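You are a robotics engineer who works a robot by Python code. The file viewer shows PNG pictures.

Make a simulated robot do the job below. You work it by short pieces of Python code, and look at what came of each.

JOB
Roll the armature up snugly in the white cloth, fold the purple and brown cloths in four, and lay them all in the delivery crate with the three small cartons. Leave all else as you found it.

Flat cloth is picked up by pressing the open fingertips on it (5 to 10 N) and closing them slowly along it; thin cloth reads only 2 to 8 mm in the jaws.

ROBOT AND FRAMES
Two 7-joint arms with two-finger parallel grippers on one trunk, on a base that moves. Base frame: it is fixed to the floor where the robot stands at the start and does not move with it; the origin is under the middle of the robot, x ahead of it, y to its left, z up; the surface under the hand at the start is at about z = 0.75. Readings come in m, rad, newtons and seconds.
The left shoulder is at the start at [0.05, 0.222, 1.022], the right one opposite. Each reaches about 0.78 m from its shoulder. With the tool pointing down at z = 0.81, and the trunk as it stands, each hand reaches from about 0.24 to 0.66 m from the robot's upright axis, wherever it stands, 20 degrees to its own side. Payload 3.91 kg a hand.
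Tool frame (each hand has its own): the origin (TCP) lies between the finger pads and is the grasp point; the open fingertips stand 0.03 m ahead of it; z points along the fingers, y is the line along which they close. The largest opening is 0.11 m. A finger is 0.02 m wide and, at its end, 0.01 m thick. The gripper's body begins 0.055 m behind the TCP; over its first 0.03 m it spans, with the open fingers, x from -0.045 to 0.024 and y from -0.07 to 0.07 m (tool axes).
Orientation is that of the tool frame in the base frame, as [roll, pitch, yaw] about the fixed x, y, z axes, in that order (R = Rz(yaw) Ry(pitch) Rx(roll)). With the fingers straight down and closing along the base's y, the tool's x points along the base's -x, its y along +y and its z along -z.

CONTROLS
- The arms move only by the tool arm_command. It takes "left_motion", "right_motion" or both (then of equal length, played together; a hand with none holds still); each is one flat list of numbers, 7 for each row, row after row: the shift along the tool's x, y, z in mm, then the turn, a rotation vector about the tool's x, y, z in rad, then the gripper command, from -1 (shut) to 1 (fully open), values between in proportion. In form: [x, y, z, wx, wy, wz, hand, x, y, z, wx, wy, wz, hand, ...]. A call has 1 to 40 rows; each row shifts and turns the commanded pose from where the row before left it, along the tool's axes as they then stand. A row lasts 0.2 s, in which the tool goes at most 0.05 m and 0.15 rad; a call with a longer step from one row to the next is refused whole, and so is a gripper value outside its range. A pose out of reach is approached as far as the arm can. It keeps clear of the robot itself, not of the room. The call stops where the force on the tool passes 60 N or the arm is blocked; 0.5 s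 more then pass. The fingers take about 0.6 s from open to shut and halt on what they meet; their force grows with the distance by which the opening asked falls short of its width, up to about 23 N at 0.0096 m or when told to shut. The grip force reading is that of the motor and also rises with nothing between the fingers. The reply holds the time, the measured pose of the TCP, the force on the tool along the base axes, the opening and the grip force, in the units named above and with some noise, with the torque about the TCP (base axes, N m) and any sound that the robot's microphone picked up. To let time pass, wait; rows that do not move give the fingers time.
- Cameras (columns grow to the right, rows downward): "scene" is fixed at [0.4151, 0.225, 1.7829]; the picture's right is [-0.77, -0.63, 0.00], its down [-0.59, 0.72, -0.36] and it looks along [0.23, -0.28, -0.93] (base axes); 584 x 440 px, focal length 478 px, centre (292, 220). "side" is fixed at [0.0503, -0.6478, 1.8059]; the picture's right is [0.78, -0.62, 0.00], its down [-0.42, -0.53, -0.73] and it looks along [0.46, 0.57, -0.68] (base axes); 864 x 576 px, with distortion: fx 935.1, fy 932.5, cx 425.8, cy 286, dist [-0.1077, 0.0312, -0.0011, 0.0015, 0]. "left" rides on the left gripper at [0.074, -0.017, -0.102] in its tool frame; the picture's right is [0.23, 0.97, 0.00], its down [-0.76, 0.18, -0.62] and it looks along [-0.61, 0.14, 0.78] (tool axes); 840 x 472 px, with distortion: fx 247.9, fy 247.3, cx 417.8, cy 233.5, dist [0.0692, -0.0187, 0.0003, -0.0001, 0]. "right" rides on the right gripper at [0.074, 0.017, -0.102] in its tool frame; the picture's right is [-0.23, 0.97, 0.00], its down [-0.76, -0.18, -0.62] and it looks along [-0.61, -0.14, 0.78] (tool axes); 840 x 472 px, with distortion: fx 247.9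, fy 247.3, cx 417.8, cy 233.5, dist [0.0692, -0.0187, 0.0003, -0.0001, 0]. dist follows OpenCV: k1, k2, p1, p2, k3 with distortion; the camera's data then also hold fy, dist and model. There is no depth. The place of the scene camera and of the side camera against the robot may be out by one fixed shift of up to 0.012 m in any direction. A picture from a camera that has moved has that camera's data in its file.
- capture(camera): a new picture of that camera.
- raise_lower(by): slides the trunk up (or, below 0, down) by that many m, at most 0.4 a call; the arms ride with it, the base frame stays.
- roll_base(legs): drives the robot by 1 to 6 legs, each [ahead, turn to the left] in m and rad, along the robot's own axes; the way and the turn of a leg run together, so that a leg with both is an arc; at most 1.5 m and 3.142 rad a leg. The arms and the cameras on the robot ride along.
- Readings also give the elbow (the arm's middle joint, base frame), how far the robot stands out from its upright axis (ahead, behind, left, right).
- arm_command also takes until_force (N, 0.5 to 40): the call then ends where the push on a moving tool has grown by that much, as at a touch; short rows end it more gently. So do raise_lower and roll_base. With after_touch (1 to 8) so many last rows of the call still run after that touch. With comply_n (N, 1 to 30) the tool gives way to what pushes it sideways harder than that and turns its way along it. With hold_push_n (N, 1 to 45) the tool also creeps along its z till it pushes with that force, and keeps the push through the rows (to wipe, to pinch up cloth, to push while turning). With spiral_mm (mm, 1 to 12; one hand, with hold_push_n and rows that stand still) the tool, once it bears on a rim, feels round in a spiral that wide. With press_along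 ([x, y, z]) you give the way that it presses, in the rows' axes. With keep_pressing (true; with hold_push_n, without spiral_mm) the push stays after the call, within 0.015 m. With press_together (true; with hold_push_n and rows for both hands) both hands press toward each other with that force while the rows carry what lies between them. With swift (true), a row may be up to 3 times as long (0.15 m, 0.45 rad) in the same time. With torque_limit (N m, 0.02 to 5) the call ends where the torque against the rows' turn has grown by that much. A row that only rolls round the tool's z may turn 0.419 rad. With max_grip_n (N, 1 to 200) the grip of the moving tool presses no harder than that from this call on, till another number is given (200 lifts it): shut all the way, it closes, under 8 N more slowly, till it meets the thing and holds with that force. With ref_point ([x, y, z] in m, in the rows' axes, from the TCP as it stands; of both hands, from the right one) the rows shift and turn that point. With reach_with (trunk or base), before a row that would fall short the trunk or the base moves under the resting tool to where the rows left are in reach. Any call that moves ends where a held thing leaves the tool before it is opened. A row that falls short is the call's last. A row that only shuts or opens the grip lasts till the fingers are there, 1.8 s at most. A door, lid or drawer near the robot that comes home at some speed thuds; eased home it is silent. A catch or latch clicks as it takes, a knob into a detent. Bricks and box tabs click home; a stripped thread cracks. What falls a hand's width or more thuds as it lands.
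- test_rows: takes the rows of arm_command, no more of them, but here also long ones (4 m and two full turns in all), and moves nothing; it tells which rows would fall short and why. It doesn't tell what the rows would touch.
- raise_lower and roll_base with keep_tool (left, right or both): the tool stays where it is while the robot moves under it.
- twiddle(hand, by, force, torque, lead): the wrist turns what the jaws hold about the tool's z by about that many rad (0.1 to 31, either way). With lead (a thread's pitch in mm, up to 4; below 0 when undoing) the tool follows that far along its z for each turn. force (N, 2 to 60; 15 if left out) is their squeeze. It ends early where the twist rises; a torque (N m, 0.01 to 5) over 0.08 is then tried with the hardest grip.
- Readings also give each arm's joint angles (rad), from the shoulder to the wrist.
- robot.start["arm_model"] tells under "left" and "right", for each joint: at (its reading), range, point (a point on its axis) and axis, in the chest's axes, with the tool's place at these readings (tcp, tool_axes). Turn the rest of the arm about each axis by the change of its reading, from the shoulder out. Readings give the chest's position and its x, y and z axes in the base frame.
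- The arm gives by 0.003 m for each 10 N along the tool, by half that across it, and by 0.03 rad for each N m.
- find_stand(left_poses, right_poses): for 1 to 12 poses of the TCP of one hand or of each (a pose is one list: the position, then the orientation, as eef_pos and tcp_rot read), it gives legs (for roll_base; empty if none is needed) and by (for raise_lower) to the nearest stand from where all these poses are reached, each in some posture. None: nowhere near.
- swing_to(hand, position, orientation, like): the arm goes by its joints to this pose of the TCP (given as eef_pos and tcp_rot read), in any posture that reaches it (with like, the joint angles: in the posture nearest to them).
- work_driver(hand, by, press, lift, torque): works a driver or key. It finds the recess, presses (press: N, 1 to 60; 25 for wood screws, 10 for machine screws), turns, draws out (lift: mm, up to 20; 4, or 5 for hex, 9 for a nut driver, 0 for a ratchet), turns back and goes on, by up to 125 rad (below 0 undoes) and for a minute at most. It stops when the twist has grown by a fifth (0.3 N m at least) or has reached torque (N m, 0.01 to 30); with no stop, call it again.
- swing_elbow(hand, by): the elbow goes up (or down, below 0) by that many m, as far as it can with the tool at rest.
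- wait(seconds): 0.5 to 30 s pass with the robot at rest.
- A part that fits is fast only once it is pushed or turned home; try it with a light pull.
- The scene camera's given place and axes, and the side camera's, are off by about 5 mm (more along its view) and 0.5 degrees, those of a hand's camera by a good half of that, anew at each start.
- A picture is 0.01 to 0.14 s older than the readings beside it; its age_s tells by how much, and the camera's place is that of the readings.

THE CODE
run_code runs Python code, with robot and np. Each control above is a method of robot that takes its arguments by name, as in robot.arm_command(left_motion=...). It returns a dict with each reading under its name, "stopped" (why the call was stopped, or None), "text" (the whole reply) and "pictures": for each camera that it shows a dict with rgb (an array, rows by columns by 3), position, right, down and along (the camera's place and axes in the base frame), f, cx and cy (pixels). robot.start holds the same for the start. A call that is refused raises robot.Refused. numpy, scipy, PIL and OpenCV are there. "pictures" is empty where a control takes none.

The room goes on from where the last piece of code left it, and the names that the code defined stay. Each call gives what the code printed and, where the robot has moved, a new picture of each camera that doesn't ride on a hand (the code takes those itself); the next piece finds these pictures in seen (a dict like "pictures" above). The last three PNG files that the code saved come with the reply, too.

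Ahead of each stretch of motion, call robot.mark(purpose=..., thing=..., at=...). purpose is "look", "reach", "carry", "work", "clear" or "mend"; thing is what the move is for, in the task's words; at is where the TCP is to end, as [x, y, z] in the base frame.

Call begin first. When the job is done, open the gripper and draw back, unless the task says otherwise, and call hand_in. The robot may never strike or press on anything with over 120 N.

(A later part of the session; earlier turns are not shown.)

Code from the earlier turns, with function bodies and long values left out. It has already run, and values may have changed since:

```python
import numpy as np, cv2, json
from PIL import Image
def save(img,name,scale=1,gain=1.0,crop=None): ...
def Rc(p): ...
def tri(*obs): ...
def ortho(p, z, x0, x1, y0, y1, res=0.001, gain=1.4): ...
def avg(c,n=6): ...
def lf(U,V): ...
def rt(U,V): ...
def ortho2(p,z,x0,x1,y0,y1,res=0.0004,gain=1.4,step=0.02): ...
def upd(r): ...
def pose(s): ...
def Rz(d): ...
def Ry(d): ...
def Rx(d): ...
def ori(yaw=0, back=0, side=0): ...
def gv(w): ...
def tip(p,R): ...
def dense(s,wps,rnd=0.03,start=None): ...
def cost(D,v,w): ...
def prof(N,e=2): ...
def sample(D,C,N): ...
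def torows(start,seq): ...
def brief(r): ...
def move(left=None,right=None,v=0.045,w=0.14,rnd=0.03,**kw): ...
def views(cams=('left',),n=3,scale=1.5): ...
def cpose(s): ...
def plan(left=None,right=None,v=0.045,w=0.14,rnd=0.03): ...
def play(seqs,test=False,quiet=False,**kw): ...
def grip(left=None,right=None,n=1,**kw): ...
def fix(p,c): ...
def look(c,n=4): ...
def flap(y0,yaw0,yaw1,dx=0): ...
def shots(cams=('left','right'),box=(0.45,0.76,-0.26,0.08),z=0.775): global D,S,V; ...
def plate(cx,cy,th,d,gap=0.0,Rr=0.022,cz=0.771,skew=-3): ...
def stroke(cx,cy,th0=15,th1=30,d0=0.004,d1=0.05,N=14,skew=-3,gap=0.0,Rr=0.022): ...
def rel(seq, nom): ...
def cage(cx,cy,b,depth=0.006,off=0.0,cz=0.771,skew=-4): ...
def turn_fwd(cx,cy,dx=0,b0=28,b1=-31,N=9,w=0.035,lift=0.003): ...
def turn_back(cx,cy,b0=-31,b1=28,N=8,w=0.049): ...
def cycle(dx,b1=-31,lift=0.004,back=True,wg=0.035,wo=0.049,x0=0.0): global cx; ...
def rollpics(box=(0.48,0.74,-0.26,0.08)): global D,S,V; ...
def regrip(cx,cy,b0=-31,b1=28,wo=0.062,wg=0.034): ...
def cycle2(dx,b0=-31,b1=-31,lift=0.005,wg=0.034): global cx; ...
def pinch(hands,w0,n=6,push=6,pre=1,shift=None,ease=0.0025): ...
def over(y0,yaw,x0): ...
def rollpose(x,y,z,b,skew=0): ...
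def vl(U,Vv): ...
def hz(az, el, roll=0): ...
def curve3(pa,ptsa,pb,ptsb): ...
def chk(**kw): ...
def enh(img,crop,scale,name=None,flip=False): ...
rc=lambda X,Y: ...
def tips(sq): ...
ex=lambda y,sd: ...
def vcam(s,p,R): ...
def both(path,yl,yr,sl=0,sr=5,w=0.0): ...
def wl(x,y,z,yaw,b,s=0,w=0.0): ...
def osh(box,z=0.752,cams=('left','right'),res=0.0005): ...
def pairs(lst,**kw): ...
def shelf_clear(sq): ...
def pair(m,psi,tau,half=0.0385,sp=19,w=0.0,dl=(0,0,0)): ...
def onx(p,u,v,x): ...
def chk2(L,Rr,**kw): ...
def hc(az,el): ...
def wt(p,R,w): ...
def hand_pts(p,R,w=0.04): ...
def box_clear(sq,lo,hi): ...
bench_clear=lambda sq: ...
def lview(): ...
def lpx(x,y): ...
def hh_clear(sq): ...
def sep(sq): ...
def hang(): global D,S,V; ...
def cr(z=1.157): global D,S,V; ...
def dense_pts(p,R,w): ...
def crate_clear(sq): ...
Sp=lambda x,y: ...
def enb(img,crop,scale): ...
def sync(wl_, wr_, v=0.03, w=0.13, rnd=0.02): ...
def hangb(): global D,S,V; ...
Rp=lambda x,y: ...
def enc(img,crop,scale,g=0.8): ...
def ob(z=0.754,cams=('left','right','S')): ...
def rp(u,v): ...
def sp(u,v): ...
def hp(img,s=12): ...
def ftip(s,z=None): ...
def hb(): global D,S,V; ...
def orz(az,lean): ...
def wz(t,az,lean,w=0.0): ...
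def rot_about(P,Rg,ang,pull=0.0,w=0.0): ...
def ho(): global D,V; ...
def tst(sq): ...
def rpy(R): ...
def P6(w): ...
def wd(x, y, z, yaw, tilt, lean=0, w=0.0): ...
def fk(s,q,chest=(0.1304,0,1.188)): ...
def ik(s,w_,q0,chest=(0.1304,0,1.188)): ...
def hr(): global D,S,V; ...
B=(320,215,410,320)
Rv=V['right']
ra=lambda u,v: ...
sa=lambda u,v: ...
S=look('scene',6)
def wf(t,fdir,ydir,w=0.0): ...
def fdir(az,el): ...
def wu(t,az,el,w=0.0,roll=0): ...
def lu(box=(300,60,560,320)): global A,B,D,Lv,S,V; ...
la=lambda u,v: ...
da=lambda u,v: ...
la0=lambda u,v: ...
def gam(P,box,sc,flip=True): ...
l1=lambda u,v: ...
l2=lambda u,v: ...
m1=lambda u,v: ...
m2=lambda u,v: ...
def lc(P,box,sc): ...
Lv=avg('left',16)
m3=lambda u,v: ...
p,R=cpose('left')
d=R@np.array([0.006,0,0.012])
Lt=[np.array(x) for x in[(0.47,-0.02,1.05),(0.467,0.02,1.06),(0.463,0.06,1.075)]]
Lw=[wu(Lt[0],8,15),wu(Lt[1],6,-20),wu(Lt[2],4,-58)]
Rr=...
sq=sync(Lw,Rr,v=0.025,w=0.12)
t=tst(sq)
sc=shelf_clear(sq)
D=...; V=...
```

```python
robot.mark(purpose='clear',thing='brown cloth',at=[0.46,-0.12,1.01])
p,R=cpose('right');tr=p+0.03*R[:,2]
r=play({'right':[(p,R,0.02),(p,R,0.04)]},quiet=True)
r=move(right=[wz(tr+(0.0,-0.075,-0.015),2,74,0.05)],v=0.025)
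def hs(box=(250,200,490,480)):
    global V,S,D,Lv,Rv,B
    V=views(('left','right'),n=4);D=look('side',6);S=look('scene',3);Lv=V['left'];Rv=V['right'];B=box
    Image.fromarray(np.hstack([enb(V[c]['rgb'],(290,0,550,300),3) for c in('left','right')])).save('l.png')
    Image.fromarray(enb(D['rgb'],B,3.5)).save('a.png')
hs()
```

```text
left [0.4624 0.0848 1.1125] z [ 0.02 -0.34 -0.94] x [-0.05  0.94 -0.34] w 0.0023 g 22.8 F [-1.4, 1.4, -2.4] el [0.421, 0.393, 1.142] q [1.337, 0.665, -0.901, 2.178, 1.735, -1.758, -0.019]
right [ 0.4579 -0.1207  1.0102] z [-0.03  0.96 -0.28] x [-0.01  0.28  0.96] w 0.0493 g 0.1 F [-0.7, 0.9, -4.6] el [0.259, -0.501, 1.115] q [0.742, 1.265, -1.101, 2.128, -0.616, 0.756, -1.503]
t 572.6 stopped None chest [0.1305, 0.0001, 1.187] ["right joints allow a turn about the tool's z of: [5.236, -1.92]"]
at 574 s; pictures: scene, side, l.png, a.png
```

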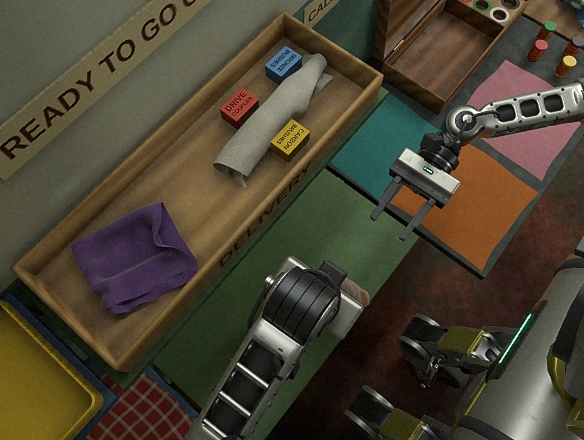

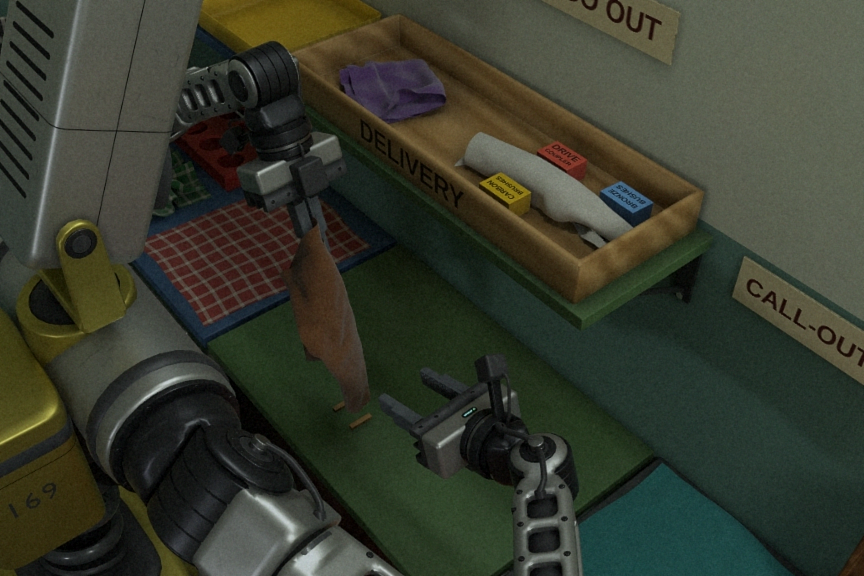

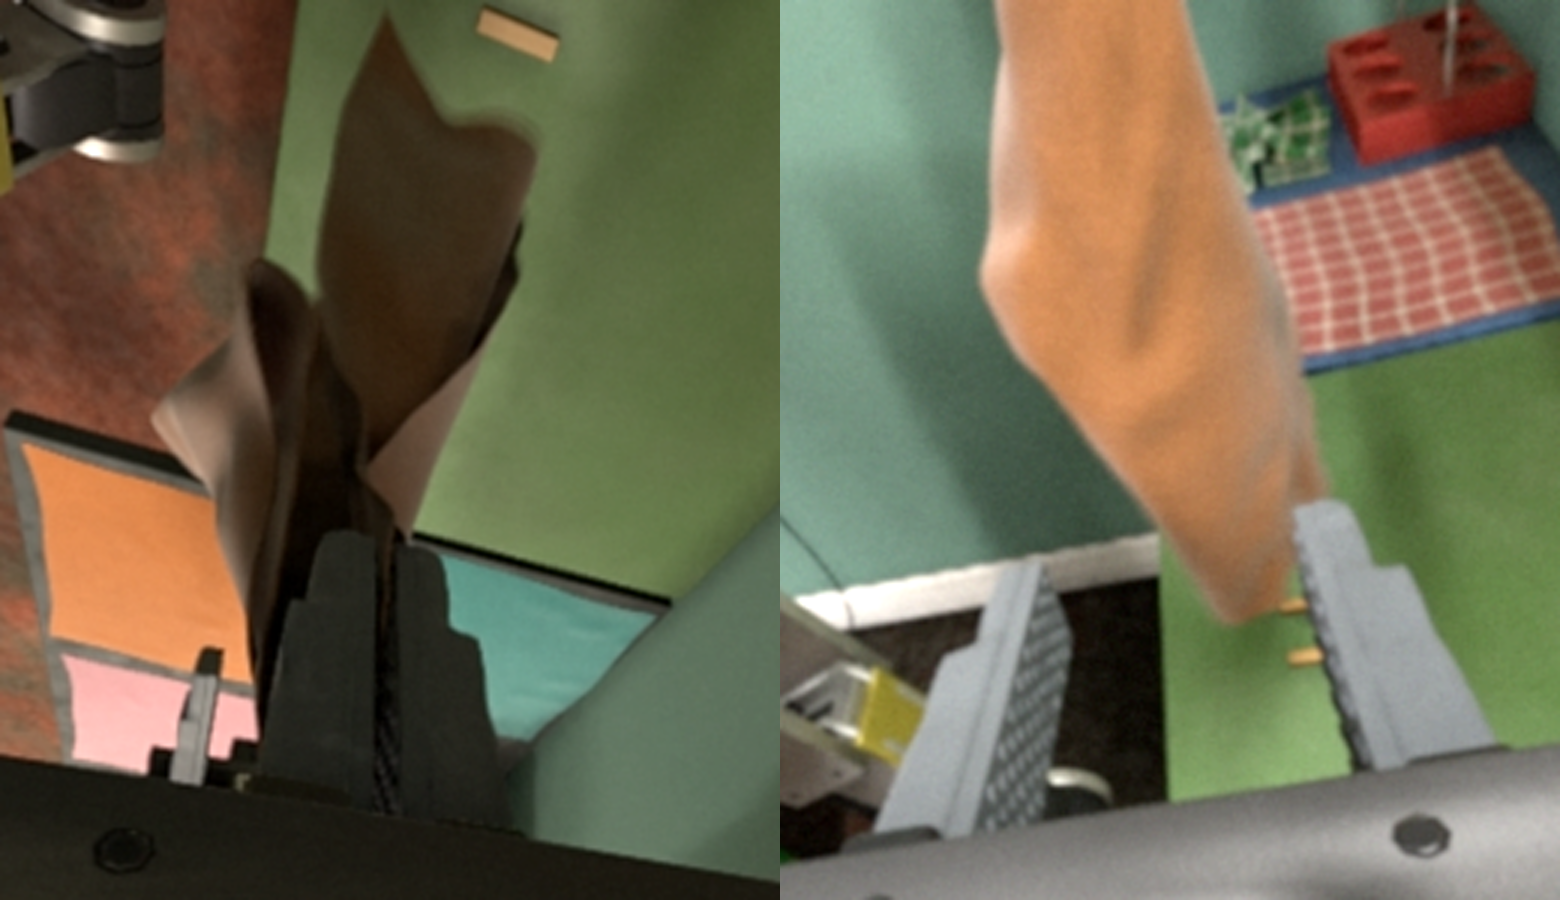

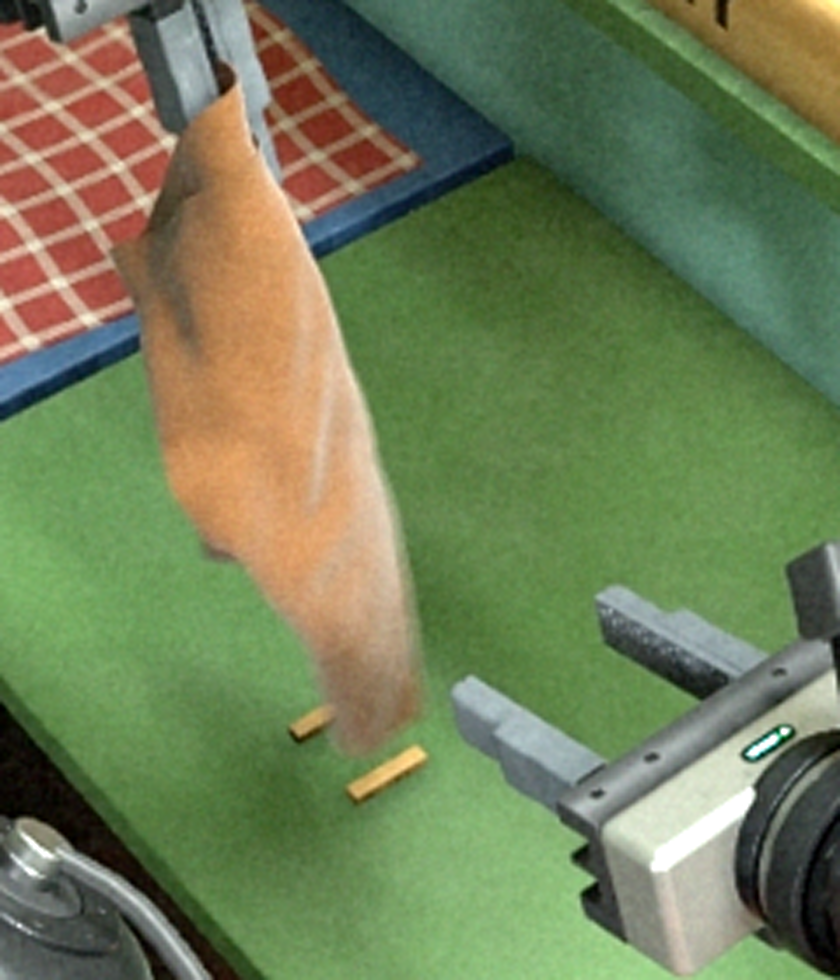

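```python
r=upd(robot.wait(seconds=2.0))
hs()
Image.fromarray(np.hstack([gam(Lv,(310,0,500,260),4,False),gam(Rv,(310,0,500,260),4,False)])).save('l.png')
Image.fromarray(enb(S['rgb'],(320,250,400,340),8)).save('o.png')
```

```text
at 577 s; pictures: scene, side, a.png, l.png, o.png
```

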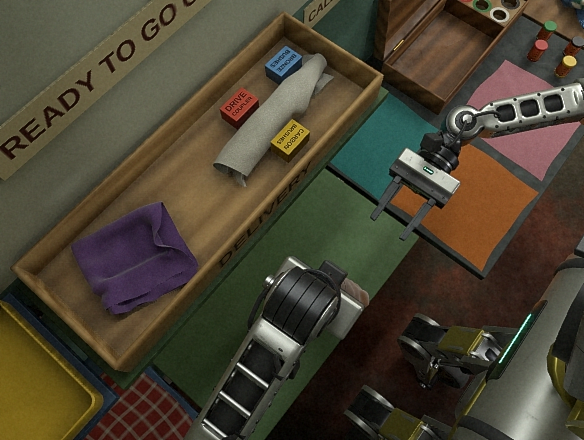

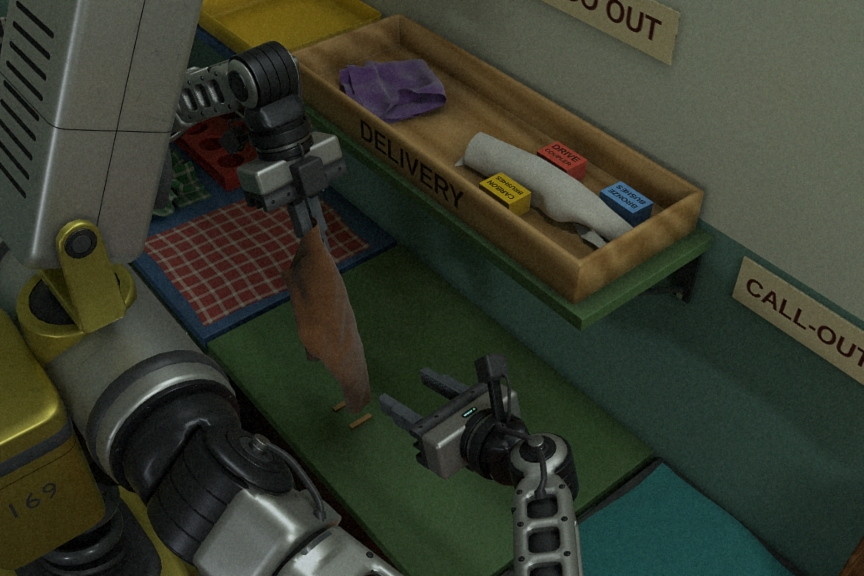

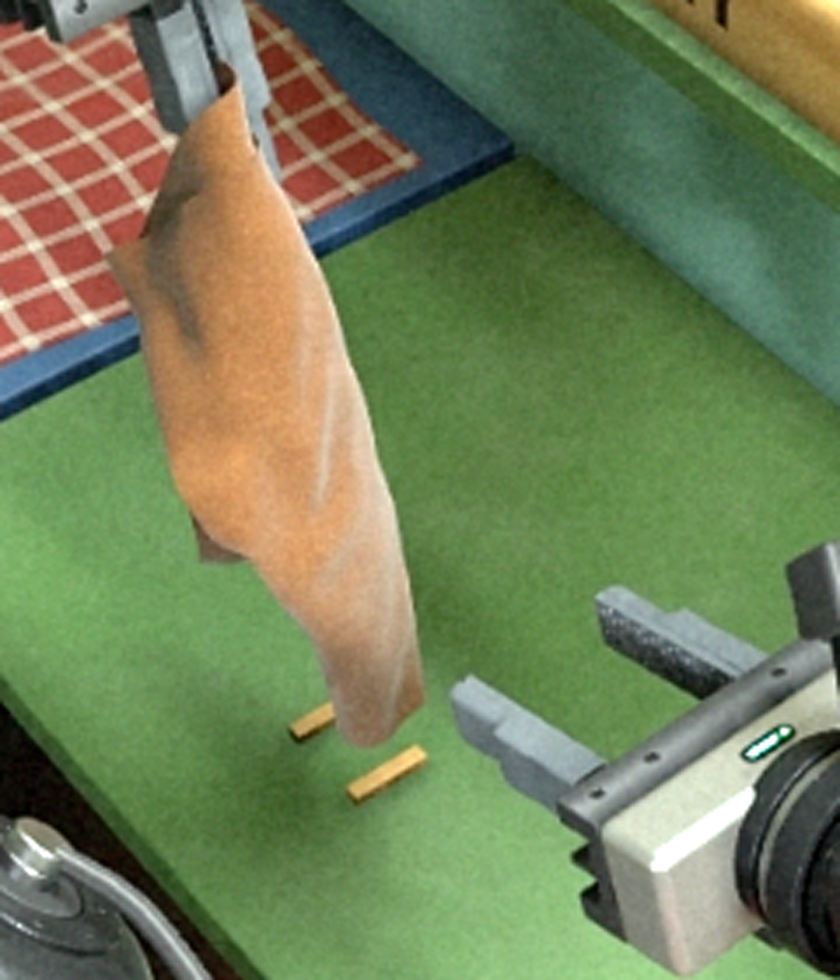

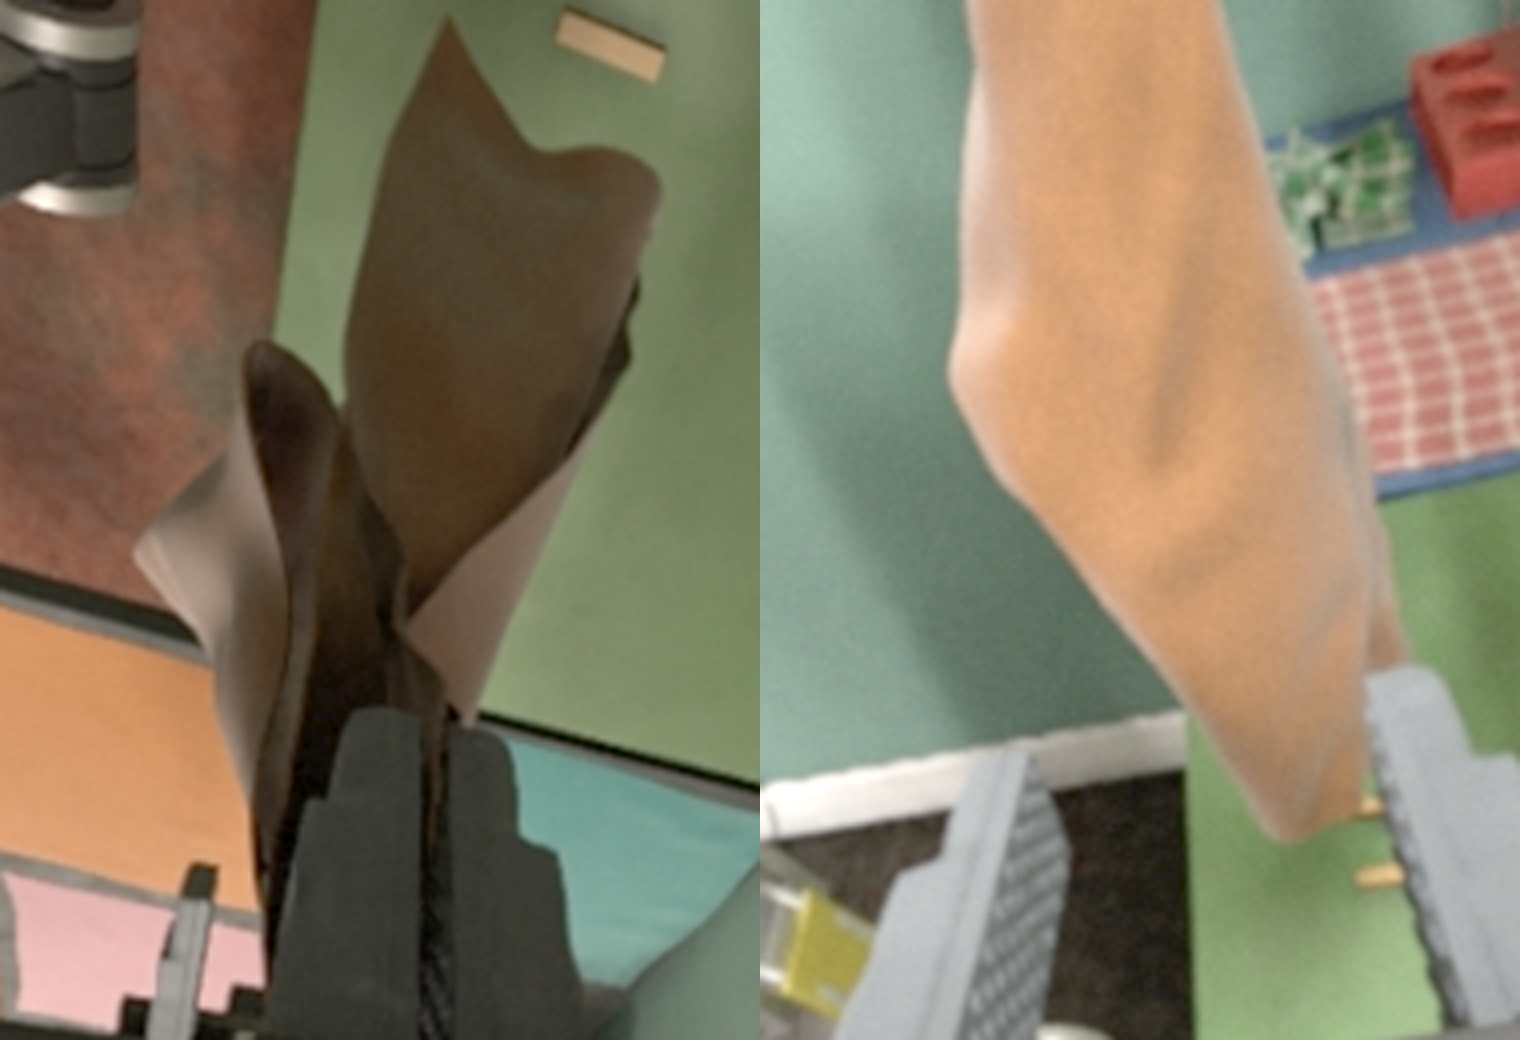

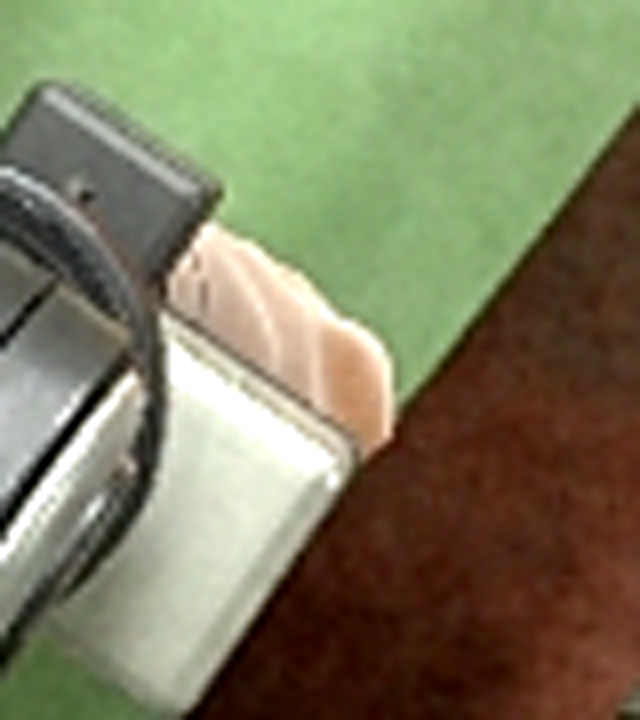

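```python
g4=lambda u,v:(310+(u+.5)/4-.5,(v+.5)/4-.5)
db=lambda u,v:(B[0]+(u+.5)/3.5-.5,B[1]+(v+.5)/3.5-.5)
p,R=pose('left');c=p+0.03*R[:,2];print(c)
for n,o in[('R',[(Lv,*g4(258,343)),(D,*db(108,255))]),('C',[(Lv,*g4(135,552)),(Rv,*g4(190,375))]),('e',[(Lv,*g4(447,18)),(D,*db(203,560))]),('bot',[(Rv,*g4(525,840)),(D,*db(365,748))])]:
    X,e=tri(*o);print(n,X,e,np.round(X-c,3),round(float(np.linalg.norm(X-c)),3))
```

```text
[0.46276391 0.07453595 1.08437808]
R [0.4266 0.1104 1.0516] [0.001, 0.001] [-0.036  0.036 -0.033] 0.061
C [0.4046 0.0376 1.01  ] [0.0031, 0.0031] [-0.058 -0.037 -0.074] 0.101
e [0.4429 0.1001 0.8938] [0.0009, 0.0009] [-0.02   0.026 -0.191] 0.193
bot [0.4592 0.0212 0.8486] [0.0022, 0.0022] [-0.004 -0.053 -0.236] 0.242
at 577 s; pictures: none, as the robot has not moved
```

```python
ql=[1.337,0.665,-0.901,2.178,1.735,-1.758,-0.019]
for x,y,z,b,s in[(0.45,0.12,1.035,-8,20),(0.45,0.16,1.035,-8,25),(0.46,0.12,1.03,0,25),(0.46,0.10,1.03,0,15)]:
    w_=wl(x,y,z,-90,b,s);q,e1,e2=ik('left',w_,ql);sq=plan(left=[w_],v=0.03,w=0.14)
    print(q.round(2),round(e2,3),shelf_clear(sq),hh_clear(sq),tst(sq))
```

```text
[ 1.68  0.45 -1.51  1.99  1.85 -1.98  0.04] 0.0 {'left': np.float64(0.035)} 0.197 7 rows: every row is in reach
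[ 1.77  0.53 -1.62  2.04  1.87 -1.98 -0.01] 0.0 {'left': np.float64(0.035)} 0.214 8 rows: every row is in reach
[ 1.74  0.39 -1.59  2.03  1.76 -1.98  0.07] 0.0 {'left': np.float64(0.041)} 0.176 8 rows: every row is in reach
[ 1.6   0.43 -1.4   2.06  1.69 -1.98  0.07] 0.0 {'left': np.float64(0.042)} 0.197 7 rows: every row is in reach
at 577 s; pictures: scene, side
```

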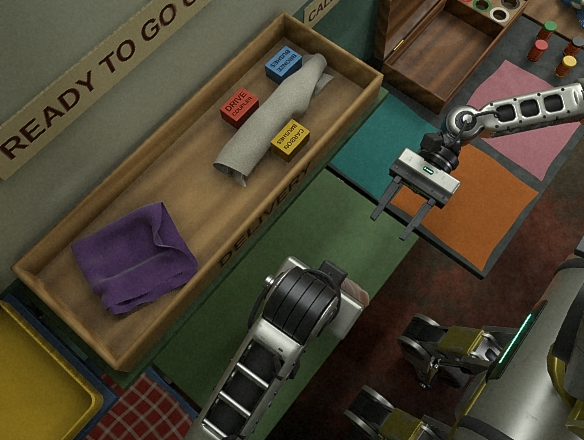

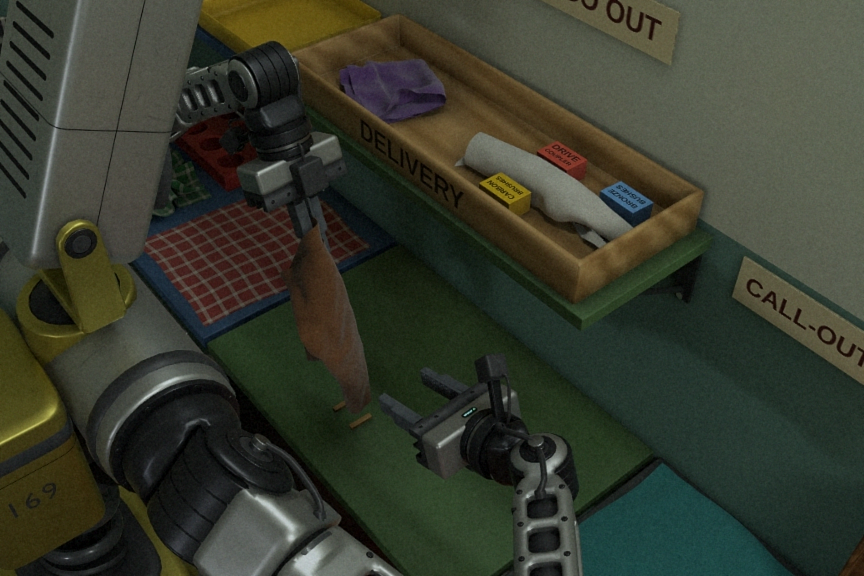

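```python
w_=wl(0.452,0.11,1.04,-90,-8,22)
robot.mark(purpose='work',thing='brown cloth',at=[float(x) for x in w_[0]])
r=move(left=[w_],v=0.03,w=0.12);r=upd(robot.wait(seconds=1.0))
hs((230,210,470,490))
Image.fromarray(np.hstack([gam(Lv,(310,0,510,300),3.5,False),gam(Rv,(310,0,510,300),3.5,False)])).save('l.png')
```

```text
left [0.4567 0.0987 1.0674] z [-0.14  0.37 -0.92] x [-0.    0.93  0.37] w 0.0023 g 23.6 F [-2.2, -1.1, -0.4] el [0.453, 0.315, 1.265] q [1.857, 0.38, -1.684, 1.941, 1.951, -1.857, 0.003]
right [ 0.458  -0.1209  1.0103] z [-0.03  0.96 -0.28] x [-0.01  0.28  0.96] w 0.0493 g 0.0 F [-0.6, -0.4, -3.0] el [0.259, -0.501, 1.115] q [0.744, 1.265, -1.101, 2.128, -0.618, 0.756, -1.503]
t 579.0 stopped None chest [0.1304, -0.0002, 1.1874] ["left joints allow a turn about the tool's z of: [2.967, -3.665]"]
at 581 s; pictures: scene, side, a.png, l.png
```

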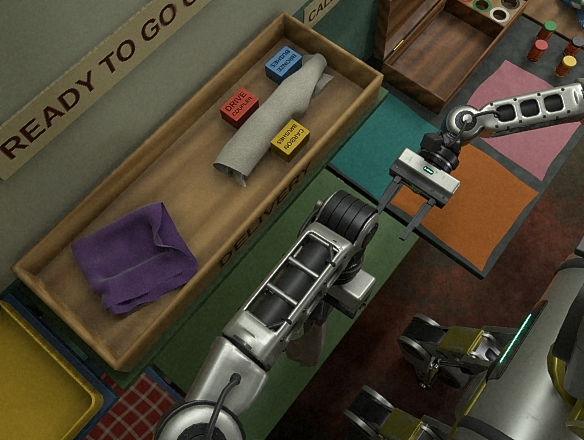

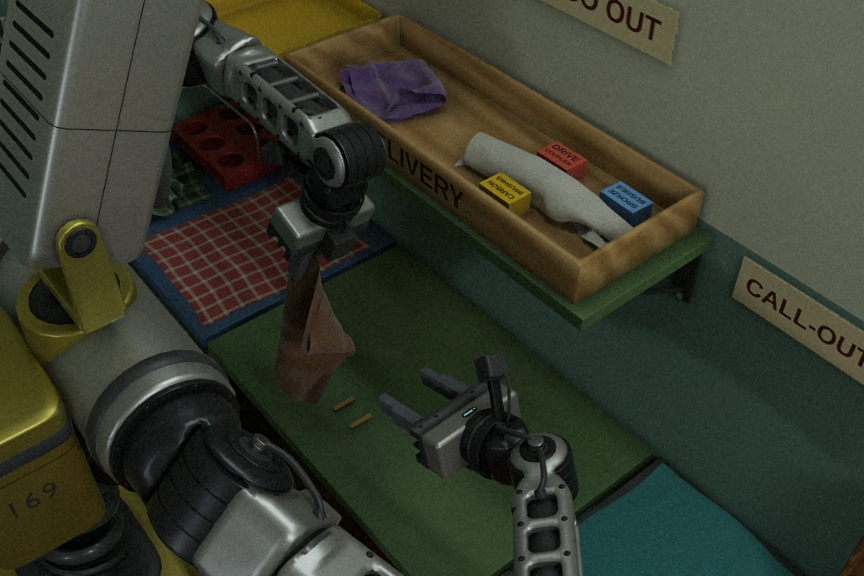

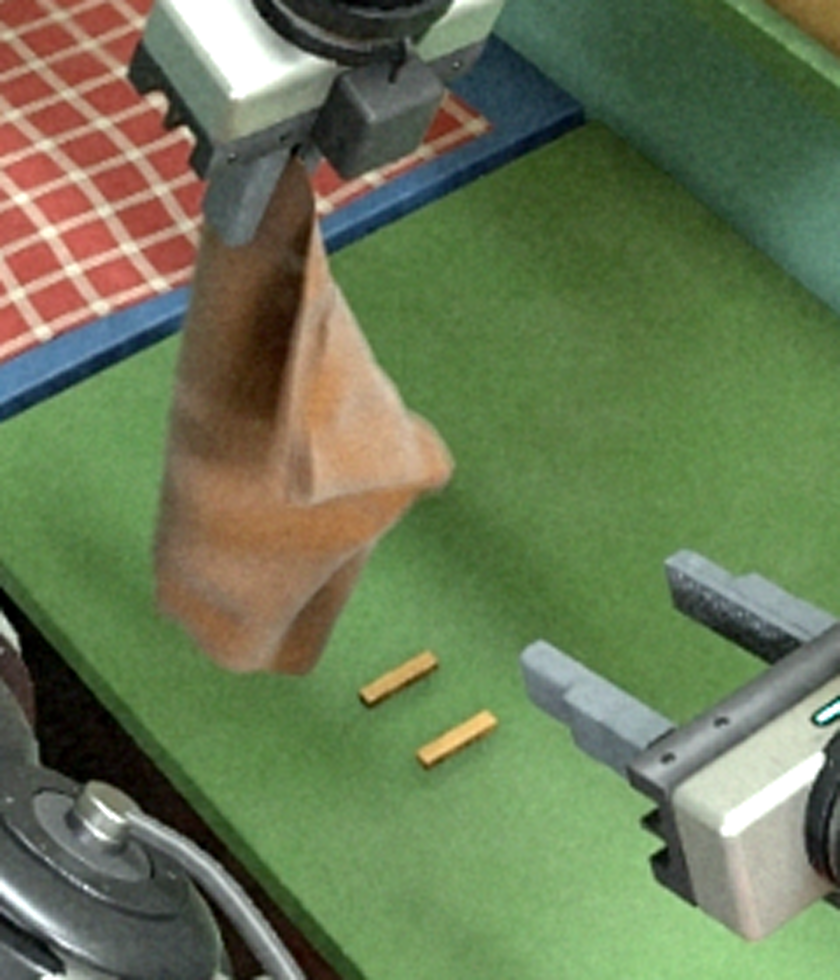

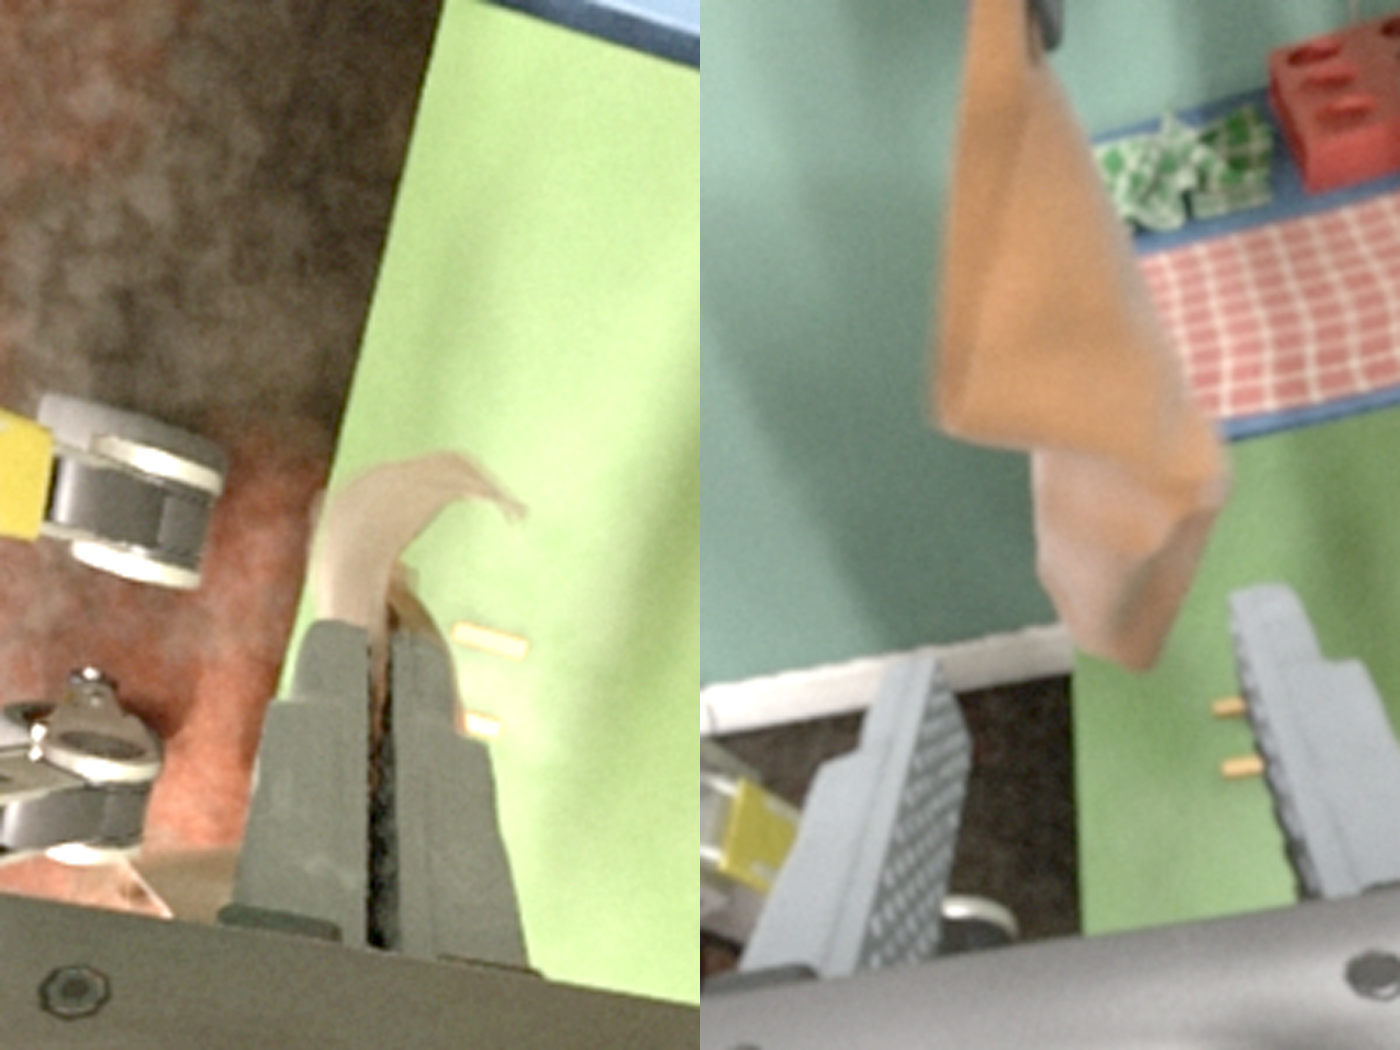

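```python
r=upd(robot.wait(seconds=1.5))
hs((230,210,470,490))
A=(340,0,500,200)
Image.fromarray(np.hstack([gam(Rv,A,4.9,False),enb(D['rgb'],(260,240,380,410),5.765)[:980]])).save('l.png')
ga=lambda u,v:(A[0]+(u+.5)/4.9-.5,A[1]+(v+.5)/4.9-.5)
g35=lambda u,v:(310+(u+.5)/3.5-.5,(v+.5)/3.5-.5)
p,R=pose('left');c=p+0.03*R[:,2];print(c)
for n,o in[('R',[(Rv,*g35(245,425)),(D,*db(298,500))]),('C',[(Rv,*g35(522,490)),(D,*db(452,468))]),('bot',[(Rv,*g35(445,668)),(D,*db(310,672))])]:
    X,e=tri(*o);print(n,X,e,np.round(X-c,3),round(float(np.linalg.norm(X-c)),3))
```

```text
[0.45218263 0.10965873 1.03974887]
R [0.4188 0.0322 0.9826] [0.0012, 0.0012] [-0.033 -0.077 -0.057] 0.102
C [0.494  0.0503 0.9327] [0.0002, 0.0002] [ 0.042 -0.059 -0.107] 0.129
bot [0.4525 0.1016 0.8041] [0.0031, 0.0031] [ 0.    -0.008 -0.236] 0.236
at 583 s; pictures: scene, side, a.png, l.png
```

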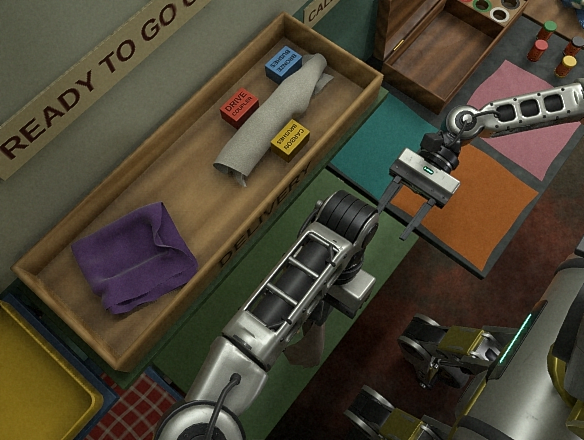

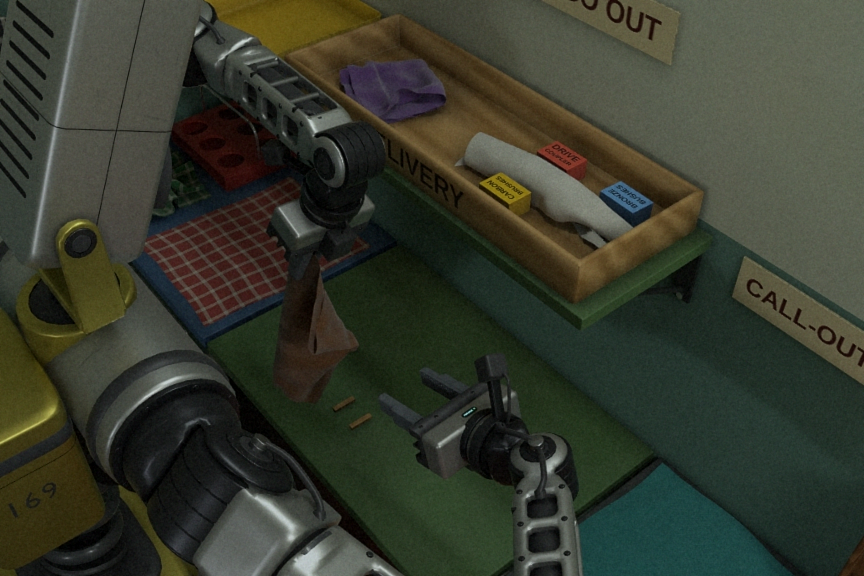

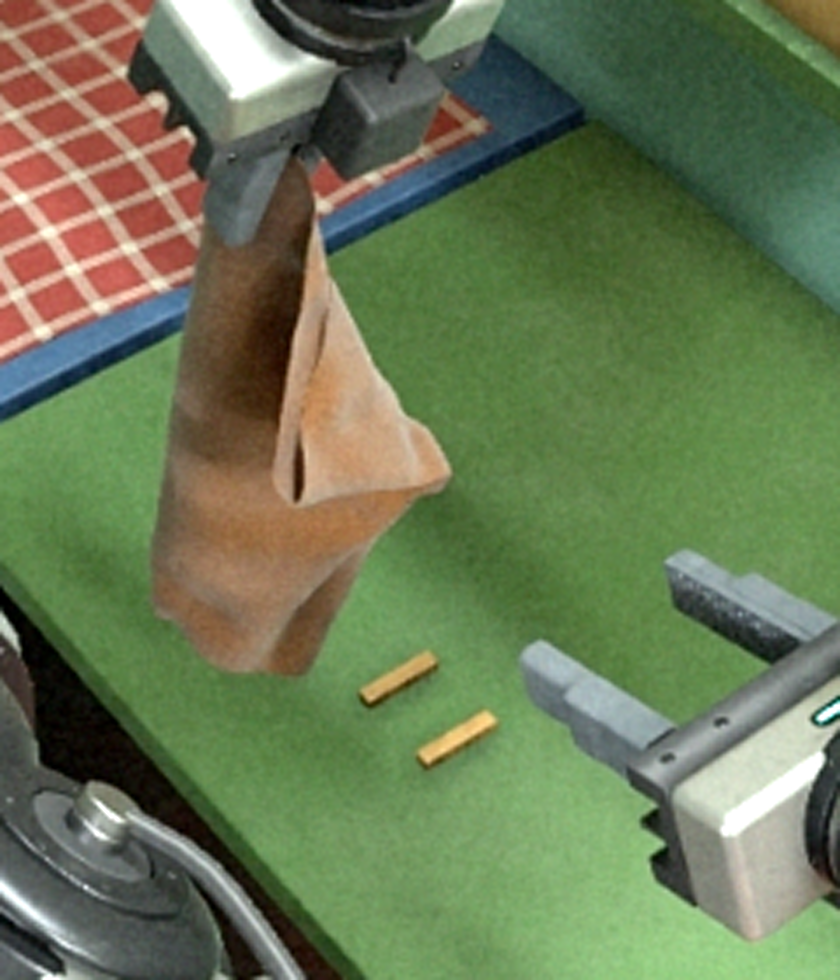

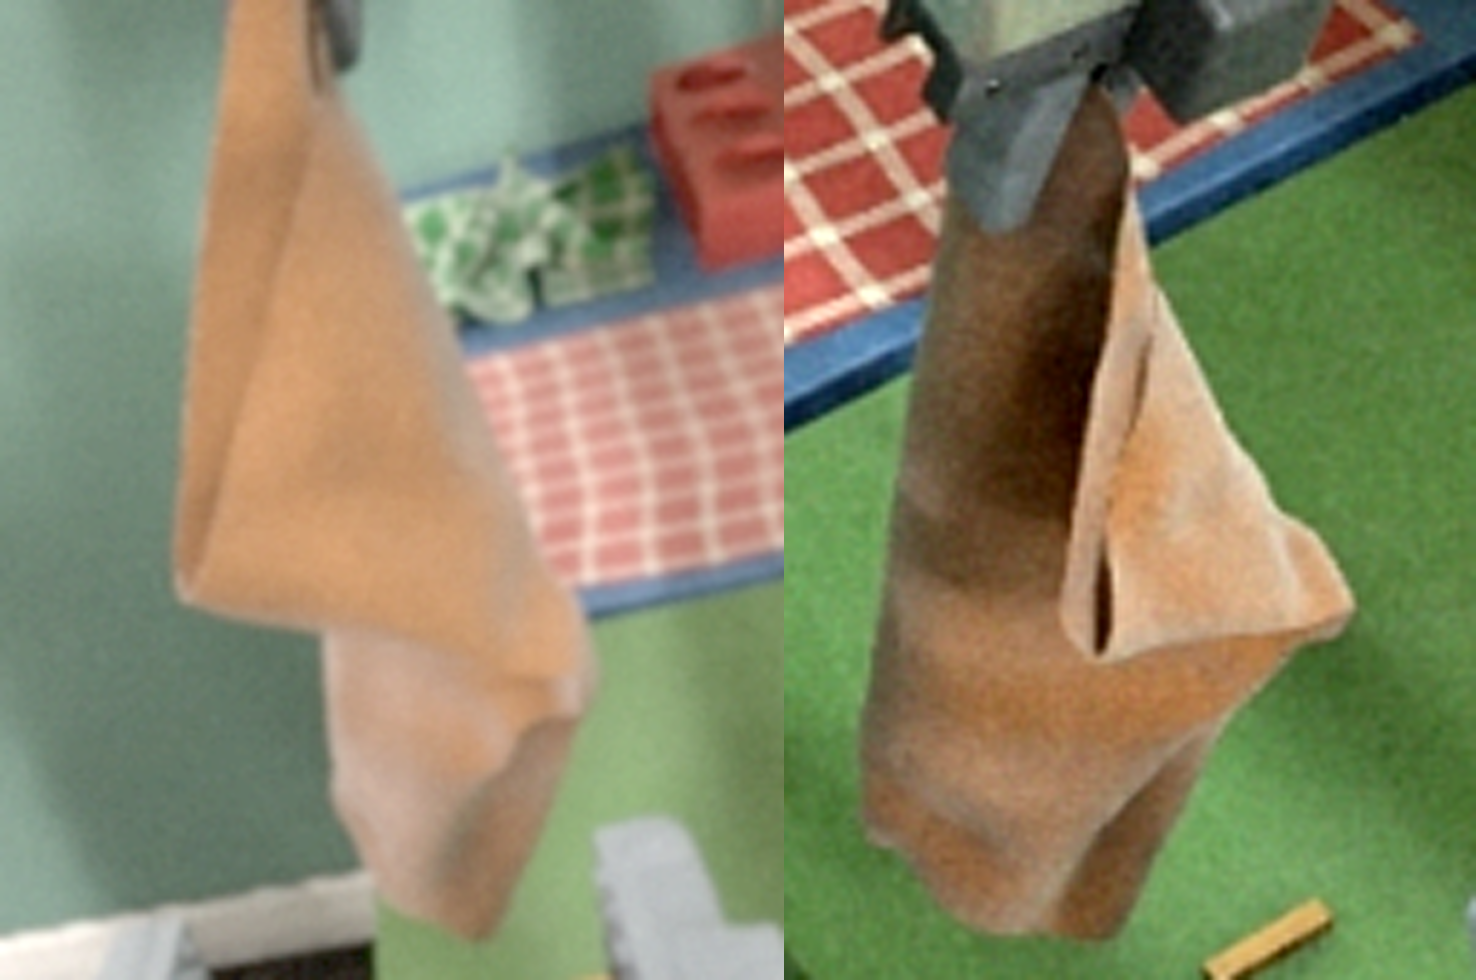

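```python
pl,Rl=cpose('left');cl=pl+0.03*Rl[:,2];Q=Rz(50);cn=np.array([0.42,0.11,1.04])
Rp=np.array([0.4188,0.0322,0.9826]);rd=np.array([0.81,0.2,-0.54]);hd=np.array([0.35,0.55,0.76])
Rp2=cn+Q@(Rp-cl);rd2=Q@rd/np.linalg.norm(rd);hd2=Q@hd;hd2-=rd2*(hd2@rd2);hd2/=np.linalg.norm(hd2)
fd=np.cos(0.5)*rd2+np.sin(0.5)*hd2;nd=np.cross(rd2,hd2);print(Rp2,fd,nd)
Lw=[(tip(tuple(cn),Q@Rl),Q@Rl,0.0)]
Rr=[wf(Rp2-0.045*fd,fd,nd,0.045)];print(Rr[0][1].round(2))
sq=sync(Lw,Rr,v=0.02,w=0.08);t=tst(sq);sc=shelf_clear(sq);print(len(sq['left']),hh_clear(sq),sc,t)
if 'every row' in t and min(sc.values())>0.02:
    robot.mark(purpose='reach',thing='brown cloth',at=[float(x) for x in Rr[-1][0]])
    r=play(sq);r=upd(robot.wait(seconds=1.5));hs((230,210,470,490))
    A=(340,20,520,240)
    Image.fromarray(np.hstack([gam(Rv,A,4.5,False),enb(D['rgb'],(240,240,390,405),6)])).save('l.png')
```

```text
[0.45825771 0.03455845 0.9826    ] [ 0.23345329  0.9652648  -0.11731767] [ 0.90953815 -0.17410722  0.37739505]
[[-0.34  0.91  0.23]
 [ 0.19 -0.17  0.97]
 [ 0.92  0.38 -0.12]]
13 0.126 {'left': np.float64(0.02), 'right': np.float64(0.071)} 13 rows: every row is in reach
at 583 s; pictures: scene, side
```

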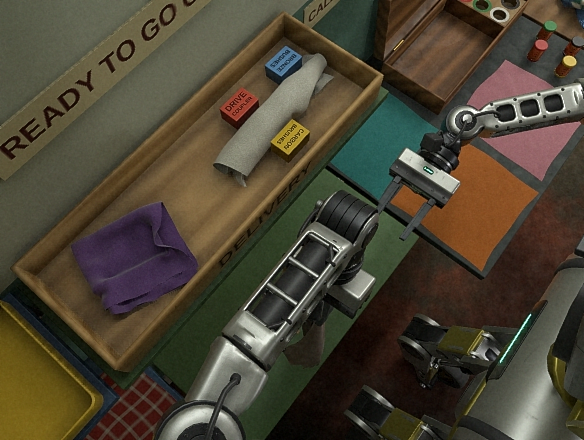

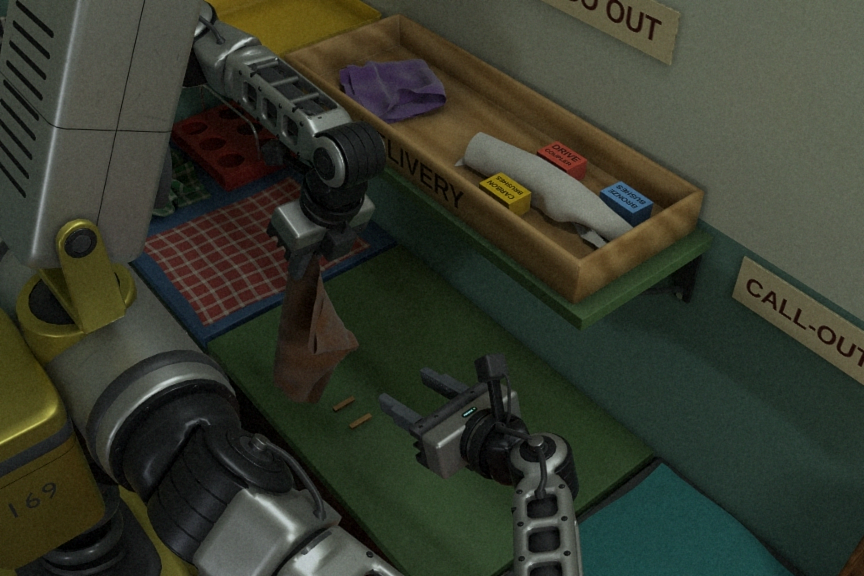

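```python
cn=np.array([0.405,0.11,1.04]);Rp2=cn+Q@(Rp-cl)
Lw=[(tip(tuple(cn),Q@Rl),Q@Rl,0.0)];Rr=[wf(Rp2-0.045*fd,fd,nd,0.045)]
sq=sync(Lw,Rr,v=0.02,w=0.08);t=tst(sq);sc=shelf_clear(sq);print(len(sq['left']),hh_clear(sq),sc,t)
if 'every row' in t and min(sc.values())>0.025:
    robot.mark(purpose='reach',thing='brown cloth',at=[float(x) for x in Rr[-1][0]])
    r=play(sq);r=upd(robot.wait(seconds=1.5));hs((230,210,470,490))
    A=(340,20,520,240)
    Image.fromarray(np.hstack([gam(Rv,A,4.5,False),enb(D['rgb'],(240,240,390,405),6)])).save('l.png')
```

```text
13 0.126 {'left': np.float64(0.027), 'right': np.float64(0.071)} 13 rows: every row is in reach
left [0.4168 0.1058 1.0675] z [-0.37  0.14 -0.92] x [-0.71  0.59  0.38] w 0.0023 g 22.9 F [0.0, 0.0, 1.1] el [0.426, 0.357, 1.291] q [1.986, 0.536, -1.836, 2.03, 2.231, -1.585, 0.716]
right [ 0.4262 -0.0381  0.991 ] z [ 0.24  0.96 -0.12] x [-0.35  0.2   0.92] w 0.0464 g 0.0 F [1.6, -1.7, -3.3] el [0.256, -0.478, 1.055] q [0.459, 1.093, -1.134, 2.337, -0.848, 0.159, -1.873]
t 586.3 stopped None chest [0.1304, 0.0001, 1.1882] ["left joints allow a turn about the tool's z of: [3.84, -2.793]", "right joints allow a turn about the tool's z of: [6.283, -1.571]"]
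at 588 s; pictures: scene, side, a.png, l.png
```

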